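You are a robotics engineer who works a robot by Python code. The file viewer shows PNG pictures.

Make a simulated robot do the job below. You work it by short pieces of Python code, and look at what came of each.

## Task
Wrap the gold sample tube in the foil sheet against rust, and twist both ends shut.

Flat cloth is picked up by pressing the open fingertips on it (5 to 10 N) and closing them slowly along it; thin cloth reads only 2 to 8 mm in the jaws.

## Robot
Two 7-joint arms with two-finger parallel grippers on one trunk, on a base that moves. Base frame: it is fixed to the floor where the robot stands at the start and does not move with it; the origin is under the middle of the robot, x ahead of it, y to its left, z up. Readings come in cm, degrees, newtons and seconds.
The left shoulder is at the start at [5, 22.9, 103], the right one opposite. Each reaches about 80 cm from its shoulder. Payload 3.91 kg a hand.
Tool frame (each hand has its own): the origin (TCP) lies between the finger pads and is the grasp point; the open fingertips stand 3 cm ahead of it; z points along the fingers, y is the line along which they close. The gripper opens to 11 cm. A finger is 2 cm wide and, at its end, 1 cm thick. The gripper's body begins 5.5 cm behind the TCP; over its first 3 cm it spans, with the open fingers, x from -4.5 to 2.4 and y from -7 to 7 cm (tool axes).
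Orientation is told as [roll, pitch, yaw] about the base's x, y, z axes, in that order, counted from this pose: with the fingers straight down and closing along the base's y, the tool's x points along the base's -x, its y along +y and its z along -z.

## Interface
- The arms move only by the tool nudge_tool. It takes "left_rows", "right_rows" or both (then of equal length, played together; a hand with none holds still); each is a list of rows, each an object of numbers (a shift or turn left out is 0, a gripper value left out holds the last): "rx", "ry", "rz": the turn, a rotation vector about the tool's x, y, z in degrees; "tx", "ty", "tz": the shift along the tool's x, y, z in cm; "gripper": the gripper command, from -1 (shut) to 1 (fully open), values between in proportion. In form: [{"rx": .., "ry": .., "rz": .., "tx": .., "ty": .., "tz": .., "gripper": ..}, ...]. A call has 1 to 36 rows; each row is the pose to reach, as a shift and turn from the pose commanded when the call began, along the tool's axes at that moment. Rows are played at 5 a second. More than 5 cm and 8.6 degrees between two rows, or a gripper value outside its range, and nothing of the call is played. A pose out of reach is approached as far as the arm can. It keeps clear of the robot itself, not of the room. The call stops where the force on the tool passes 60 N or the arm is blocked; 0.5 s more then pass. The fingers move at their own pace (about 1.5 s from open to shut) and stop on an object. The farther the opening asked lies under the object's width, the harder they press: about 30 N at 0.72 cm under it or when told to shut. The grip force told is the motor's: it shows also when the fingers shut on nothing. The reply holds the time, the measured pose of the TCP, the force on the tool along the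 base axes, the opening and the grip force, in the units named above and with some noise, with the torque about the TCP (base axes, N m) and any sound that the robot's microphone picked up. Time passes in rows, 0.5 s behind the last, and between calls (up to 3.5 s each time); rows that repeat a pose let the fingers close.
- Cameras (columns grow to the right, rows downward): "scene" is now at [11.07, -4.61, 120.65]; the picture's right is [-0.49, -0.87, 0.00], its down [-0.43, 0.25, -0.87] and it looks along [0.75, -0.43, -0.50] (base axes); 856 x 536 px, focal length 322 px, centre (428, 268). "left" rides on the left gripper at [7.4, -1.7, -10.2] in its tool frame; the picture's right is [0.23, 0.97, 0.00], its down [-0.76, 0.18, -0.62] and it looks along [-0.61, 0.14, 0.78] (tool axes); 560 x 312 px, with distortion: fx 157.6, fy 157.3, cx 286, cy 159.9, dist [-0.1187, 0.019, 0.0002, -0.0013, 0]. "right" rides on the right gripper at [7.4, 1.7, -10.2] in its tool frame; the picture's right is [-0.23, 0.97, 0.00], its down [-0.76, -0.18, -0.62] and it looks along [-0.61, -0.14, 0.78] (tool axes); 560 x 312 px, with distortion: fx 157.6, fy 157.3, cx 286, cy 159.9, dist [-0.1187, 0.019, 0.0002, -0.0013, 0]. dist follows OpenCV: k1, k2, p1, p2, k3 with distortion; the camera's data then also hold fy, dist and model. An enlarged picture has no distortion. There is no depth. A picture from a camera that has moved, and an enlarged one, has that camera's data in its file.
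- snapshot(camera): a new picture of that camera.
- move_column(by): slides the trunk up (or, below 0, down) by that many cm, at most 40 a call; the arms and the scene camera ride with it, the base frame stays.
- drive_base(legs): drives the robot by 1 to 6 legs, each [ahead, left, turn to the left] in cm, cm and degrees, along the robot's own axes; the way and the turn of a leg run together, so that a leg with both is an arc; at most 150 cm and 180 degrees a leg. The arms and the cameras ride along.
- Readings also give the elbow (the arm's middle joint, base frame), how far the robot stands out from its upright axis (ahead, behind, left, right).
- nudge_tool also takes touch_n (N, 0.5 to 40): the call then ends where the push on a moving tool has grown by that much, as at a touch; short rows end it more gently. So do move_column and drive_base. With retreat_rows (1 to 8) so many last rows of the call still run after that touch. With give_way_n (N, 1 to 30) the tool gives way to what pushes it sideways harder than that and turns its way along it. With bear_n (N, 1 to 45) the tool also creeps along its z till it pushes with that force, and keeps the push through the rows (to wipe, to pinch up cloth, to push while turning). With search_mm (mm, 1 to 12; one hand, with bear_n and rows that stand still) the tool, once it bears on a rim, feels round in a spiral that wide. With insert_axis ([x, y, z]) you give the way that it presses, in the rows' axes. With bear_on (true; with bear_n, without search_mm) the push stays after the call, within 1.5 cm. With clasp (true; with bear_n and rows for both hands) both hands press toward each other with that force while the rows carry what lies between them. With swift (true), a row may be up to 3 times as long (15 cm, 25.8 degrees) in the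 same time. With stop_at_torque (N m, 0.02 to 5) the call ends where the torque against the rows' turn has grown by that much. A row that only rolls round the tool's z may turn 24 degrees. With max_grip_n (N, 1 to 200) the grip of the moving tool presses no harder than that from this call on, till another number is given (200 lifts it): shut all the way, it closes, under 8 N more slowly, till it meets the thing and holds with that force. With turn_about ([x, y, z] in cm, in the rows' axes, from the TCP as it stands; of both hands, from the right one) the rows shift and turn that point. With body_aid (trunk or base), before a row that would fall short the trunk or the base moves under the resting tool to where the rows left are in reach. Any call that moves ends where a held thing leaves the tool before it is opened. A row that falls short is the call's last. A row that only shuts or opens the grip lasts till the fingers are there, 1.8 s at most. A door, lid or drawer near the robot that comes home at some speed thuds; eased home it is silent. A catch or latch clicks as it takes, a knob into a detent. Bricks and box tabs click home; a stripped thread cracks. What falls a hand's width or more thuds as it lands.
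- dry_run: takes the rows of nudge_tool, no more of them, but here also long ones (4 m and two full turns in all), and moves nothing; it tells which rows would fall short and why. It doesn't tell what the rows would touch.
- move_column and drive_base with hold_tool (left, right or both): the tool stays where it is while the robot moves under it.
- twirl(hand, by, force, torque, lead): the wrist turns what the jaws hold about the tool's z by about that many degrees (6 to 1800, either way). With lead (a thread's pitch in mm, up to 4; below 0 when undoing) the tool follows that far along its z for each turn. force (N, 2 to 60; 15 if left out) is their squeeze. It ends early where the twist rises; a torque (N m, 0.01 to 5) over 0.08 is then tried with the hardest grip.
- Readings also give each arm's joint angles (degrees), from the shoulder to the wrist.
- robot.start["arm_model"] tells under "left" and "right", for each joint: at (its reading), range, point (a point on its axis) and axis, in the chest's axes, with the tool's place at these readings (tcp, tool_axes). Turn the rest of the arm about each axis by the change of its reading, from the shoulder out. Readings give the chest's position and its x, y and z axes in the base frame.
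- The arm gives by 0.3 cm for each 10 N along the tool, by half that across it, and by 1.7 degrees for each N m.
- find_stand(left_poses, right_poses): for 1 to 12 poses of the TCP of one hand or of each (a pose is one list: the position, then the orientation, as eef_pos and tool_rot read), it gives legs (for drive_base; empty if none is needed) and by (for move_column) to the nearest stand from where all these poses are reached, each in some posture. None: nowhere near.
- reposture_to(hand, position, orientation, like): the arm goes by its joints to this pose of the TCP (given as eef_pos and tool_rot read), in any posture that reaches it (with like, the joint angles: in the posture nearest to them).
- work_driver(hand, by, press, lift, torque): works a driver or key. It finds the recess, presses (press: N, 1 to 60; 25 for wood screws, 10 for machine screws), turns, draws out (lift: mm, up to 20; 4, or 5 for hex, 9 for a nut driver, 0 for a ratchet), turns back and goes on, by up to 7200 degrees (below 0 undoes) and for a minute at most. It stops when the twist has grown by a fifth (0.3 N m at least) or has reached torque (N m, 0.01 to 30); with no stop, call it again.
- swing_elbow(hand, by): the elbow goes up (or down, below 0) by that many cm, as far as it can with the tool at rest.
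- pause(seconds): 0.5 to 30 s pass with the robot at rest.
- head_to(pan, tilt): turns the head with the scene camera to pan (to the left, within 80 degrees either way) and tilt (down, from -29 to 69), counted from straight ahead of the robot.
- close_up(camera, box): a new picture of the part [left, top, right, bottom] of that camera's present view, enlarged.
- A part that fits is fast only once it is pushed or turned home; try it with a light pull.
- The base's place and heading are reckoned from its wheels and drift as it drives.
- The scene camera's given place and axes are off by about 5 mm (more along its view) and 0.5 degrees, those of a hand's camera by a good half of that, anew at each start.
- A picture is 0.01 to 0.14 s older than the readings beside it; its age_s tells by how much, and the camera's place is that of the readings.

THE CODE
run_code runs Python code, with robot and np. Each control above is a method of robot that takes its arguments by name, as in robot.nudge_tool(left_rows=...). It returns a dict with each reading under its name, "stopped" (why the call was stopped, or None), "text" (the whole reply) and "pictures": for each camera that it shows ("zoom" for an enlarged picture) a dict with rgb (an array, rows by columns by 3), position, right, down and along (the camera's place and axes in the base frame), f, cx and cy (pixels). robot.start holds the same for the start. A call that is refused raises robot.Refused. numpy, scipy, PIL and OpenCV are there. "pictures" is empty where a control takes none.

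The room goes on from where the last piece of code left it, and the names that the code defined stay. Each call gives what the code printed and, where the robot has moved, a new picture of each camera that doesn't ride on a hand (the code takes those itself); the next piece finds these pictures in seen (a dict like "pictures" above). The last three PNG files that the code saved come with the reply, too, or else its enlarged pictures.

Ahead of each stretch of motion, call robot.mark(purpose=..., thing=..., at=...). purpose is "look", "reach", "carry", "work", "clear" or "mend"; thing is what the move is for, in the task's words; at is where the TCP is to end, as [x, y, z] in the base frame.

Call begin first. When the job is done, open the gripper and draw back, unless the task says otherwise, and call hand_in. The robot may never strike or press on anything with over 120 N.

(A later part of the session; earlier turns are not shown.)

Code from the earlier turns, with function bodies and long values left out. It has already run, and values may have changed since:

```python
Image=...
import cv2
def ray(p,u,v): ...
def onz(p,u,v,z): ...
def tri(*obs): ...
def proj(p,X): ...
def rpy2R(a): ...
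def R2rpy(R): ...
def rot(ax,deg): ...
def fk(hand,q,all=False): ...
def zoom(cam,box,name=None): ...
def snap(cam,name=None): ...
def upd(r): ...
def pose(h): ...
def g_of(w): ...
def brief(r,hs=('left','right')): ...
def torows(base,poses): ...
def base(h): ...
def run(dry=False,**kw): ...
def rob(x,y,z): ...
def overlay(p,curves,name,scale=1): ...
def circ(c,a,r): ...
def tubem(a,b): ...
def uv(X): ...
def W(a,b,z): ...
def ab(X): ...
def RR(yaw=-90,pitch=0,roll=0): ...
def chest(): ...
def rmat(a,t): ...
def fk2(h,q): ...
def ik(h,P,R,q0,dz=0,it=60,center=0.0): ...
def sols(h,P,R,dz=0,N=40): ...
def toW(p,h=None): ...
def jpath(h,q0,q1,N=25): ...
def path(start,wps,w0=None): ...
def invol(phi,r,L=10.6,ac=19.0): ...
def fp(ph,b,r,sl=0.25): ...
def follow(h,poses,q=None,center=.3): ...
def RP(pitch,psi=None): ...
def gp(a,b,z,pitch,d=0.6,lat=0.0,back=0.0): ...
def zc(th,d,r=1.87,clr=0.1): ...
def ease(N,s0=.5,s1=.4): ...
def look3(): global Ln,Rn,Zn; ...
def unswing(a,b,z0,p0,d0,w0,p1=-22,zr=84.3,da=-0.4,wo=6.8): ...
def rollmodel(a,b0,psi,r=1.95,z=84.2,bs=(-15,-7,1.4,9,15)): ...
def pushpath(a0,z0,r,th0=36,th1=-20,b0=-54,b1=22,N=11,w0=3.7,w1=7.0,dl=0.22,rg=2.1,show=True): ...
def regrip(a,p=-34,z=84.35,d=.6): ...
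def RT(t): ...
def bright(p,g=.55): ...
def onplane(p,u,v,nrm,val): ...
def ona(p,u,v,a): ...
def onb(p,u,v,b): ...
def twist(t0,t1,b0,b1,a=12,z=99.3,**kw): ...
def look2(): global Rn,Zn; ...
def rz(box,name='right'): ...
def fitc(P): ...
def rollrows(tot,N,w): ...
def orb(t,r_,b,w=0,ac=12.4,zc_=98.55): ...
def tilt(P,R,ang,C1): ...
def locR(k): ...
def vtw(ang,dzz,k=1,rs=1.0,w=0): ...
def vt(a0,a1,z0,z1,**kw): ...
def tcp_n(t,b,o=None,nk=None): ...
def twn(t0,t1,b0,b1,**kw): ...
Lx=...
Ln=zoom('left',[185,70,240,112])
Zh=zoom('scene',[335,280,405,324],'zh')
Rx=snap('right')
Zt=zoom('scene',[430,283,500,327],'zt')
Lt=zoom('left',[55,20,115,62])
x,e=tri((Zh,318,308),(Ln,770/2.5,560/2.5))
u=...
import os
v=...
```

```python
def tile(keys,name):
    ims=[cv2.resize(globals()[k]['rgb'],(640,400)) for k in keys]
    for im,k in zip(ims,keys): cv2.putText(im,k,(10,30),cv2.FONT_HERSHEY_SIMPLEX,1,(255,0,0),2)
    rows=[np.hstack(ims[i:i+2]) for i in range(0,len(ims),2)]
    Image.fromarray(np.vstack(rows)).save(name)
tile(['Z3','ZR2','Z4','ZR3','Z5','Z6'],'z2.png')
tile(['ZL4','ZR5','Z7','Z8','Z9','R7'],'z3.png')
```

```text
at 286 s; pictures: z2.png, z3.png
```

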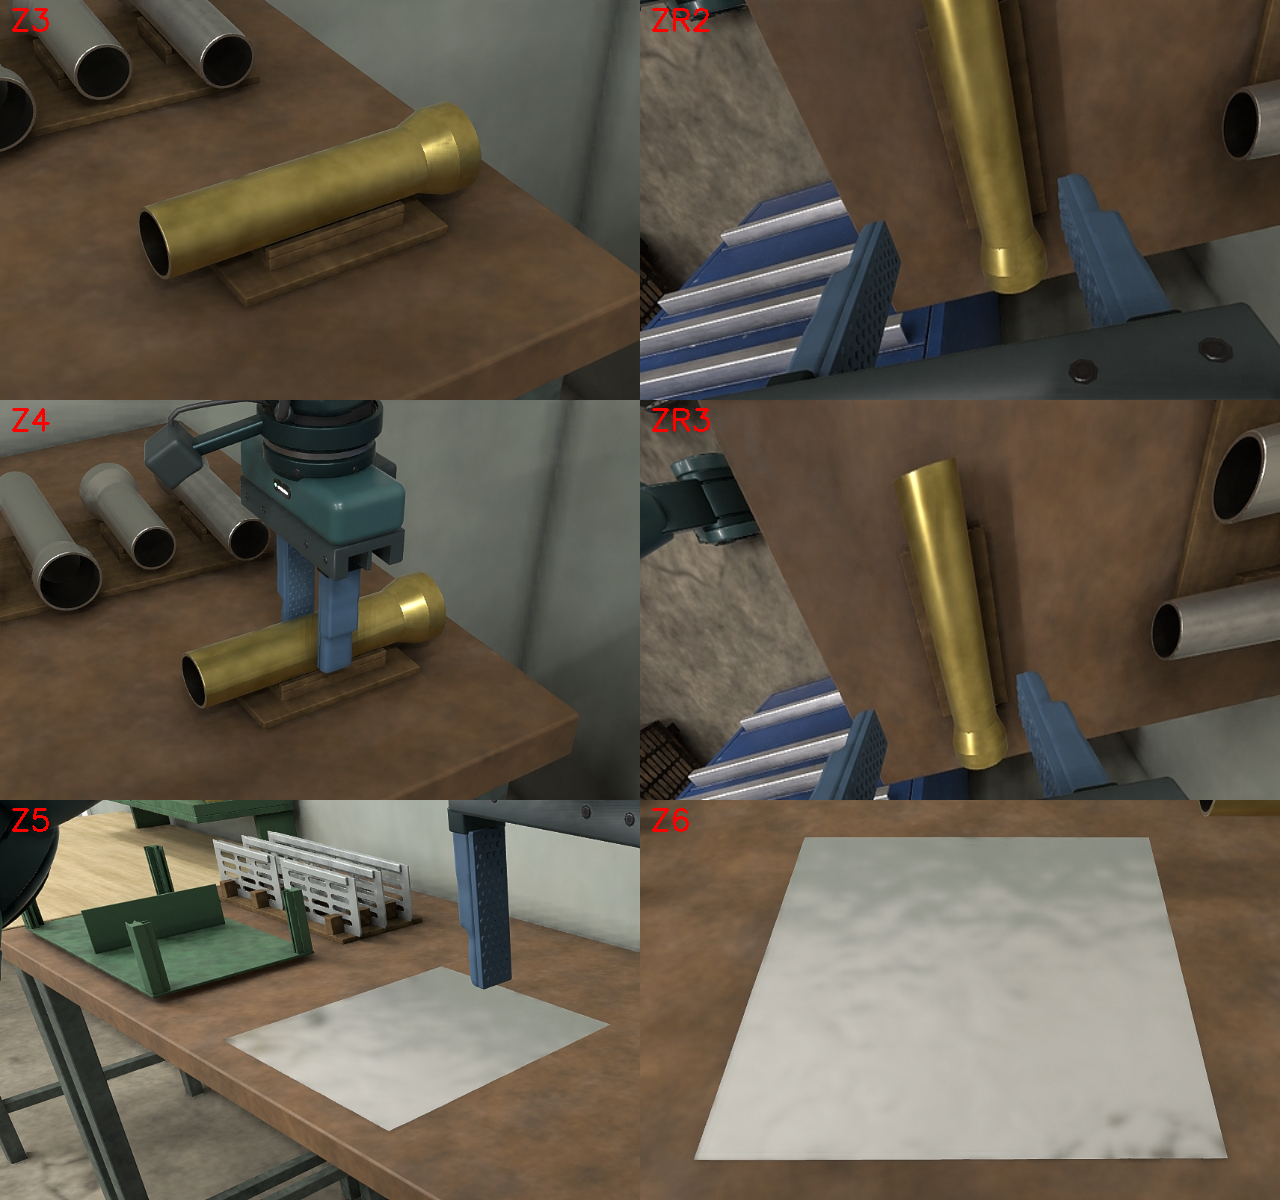

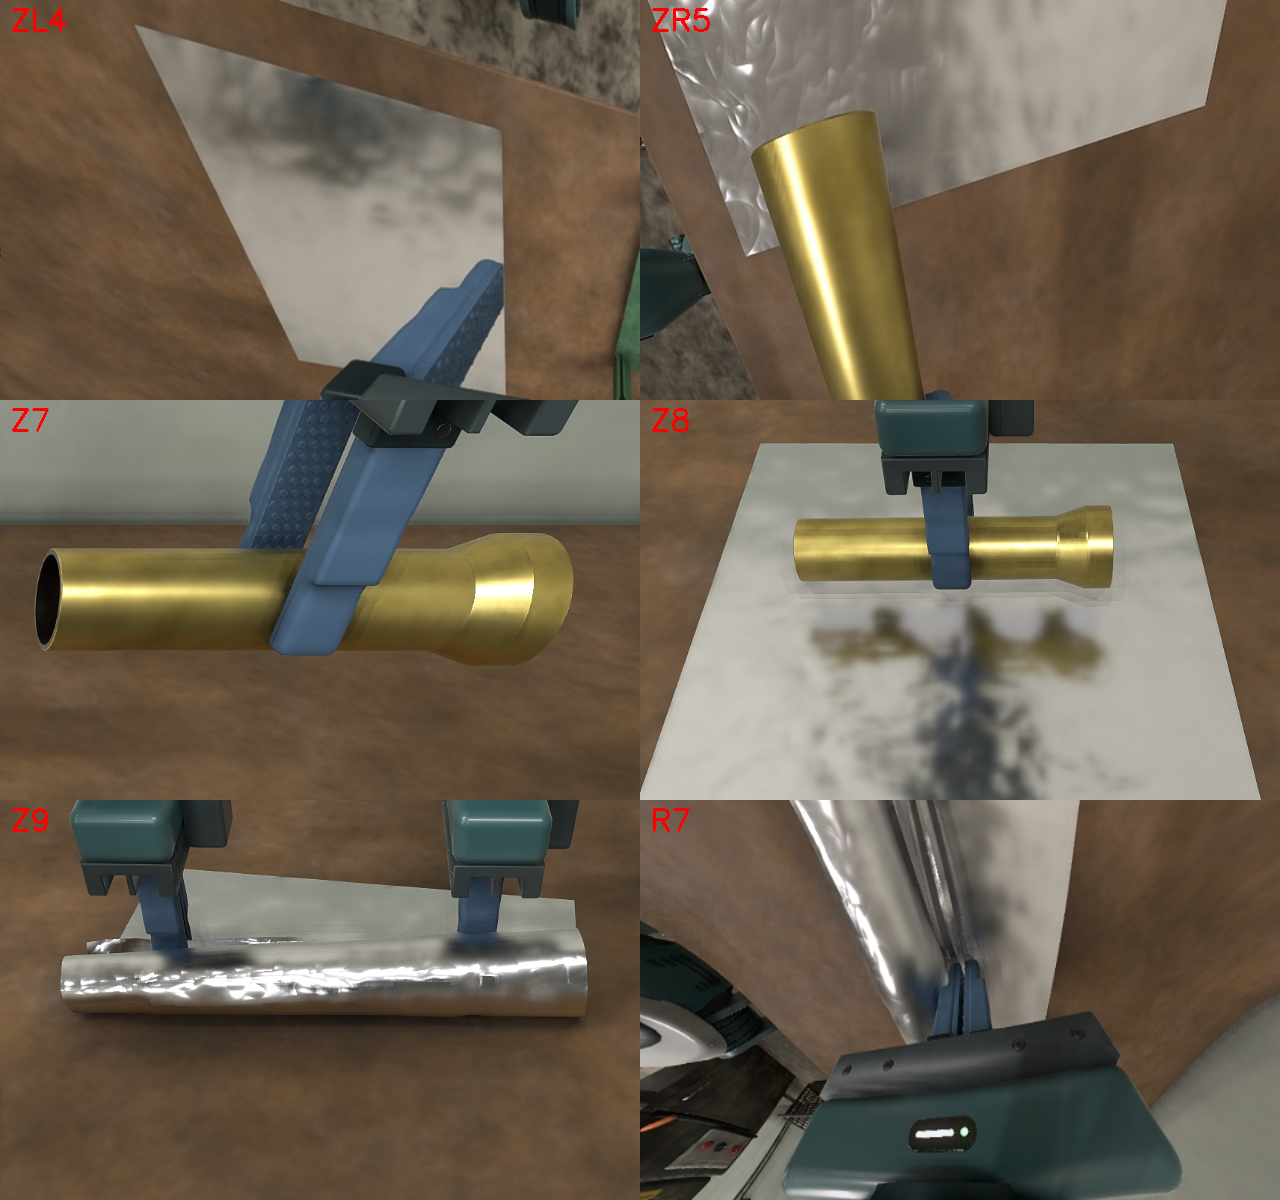

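Request:
hand_in()

```text
Handed in.
```

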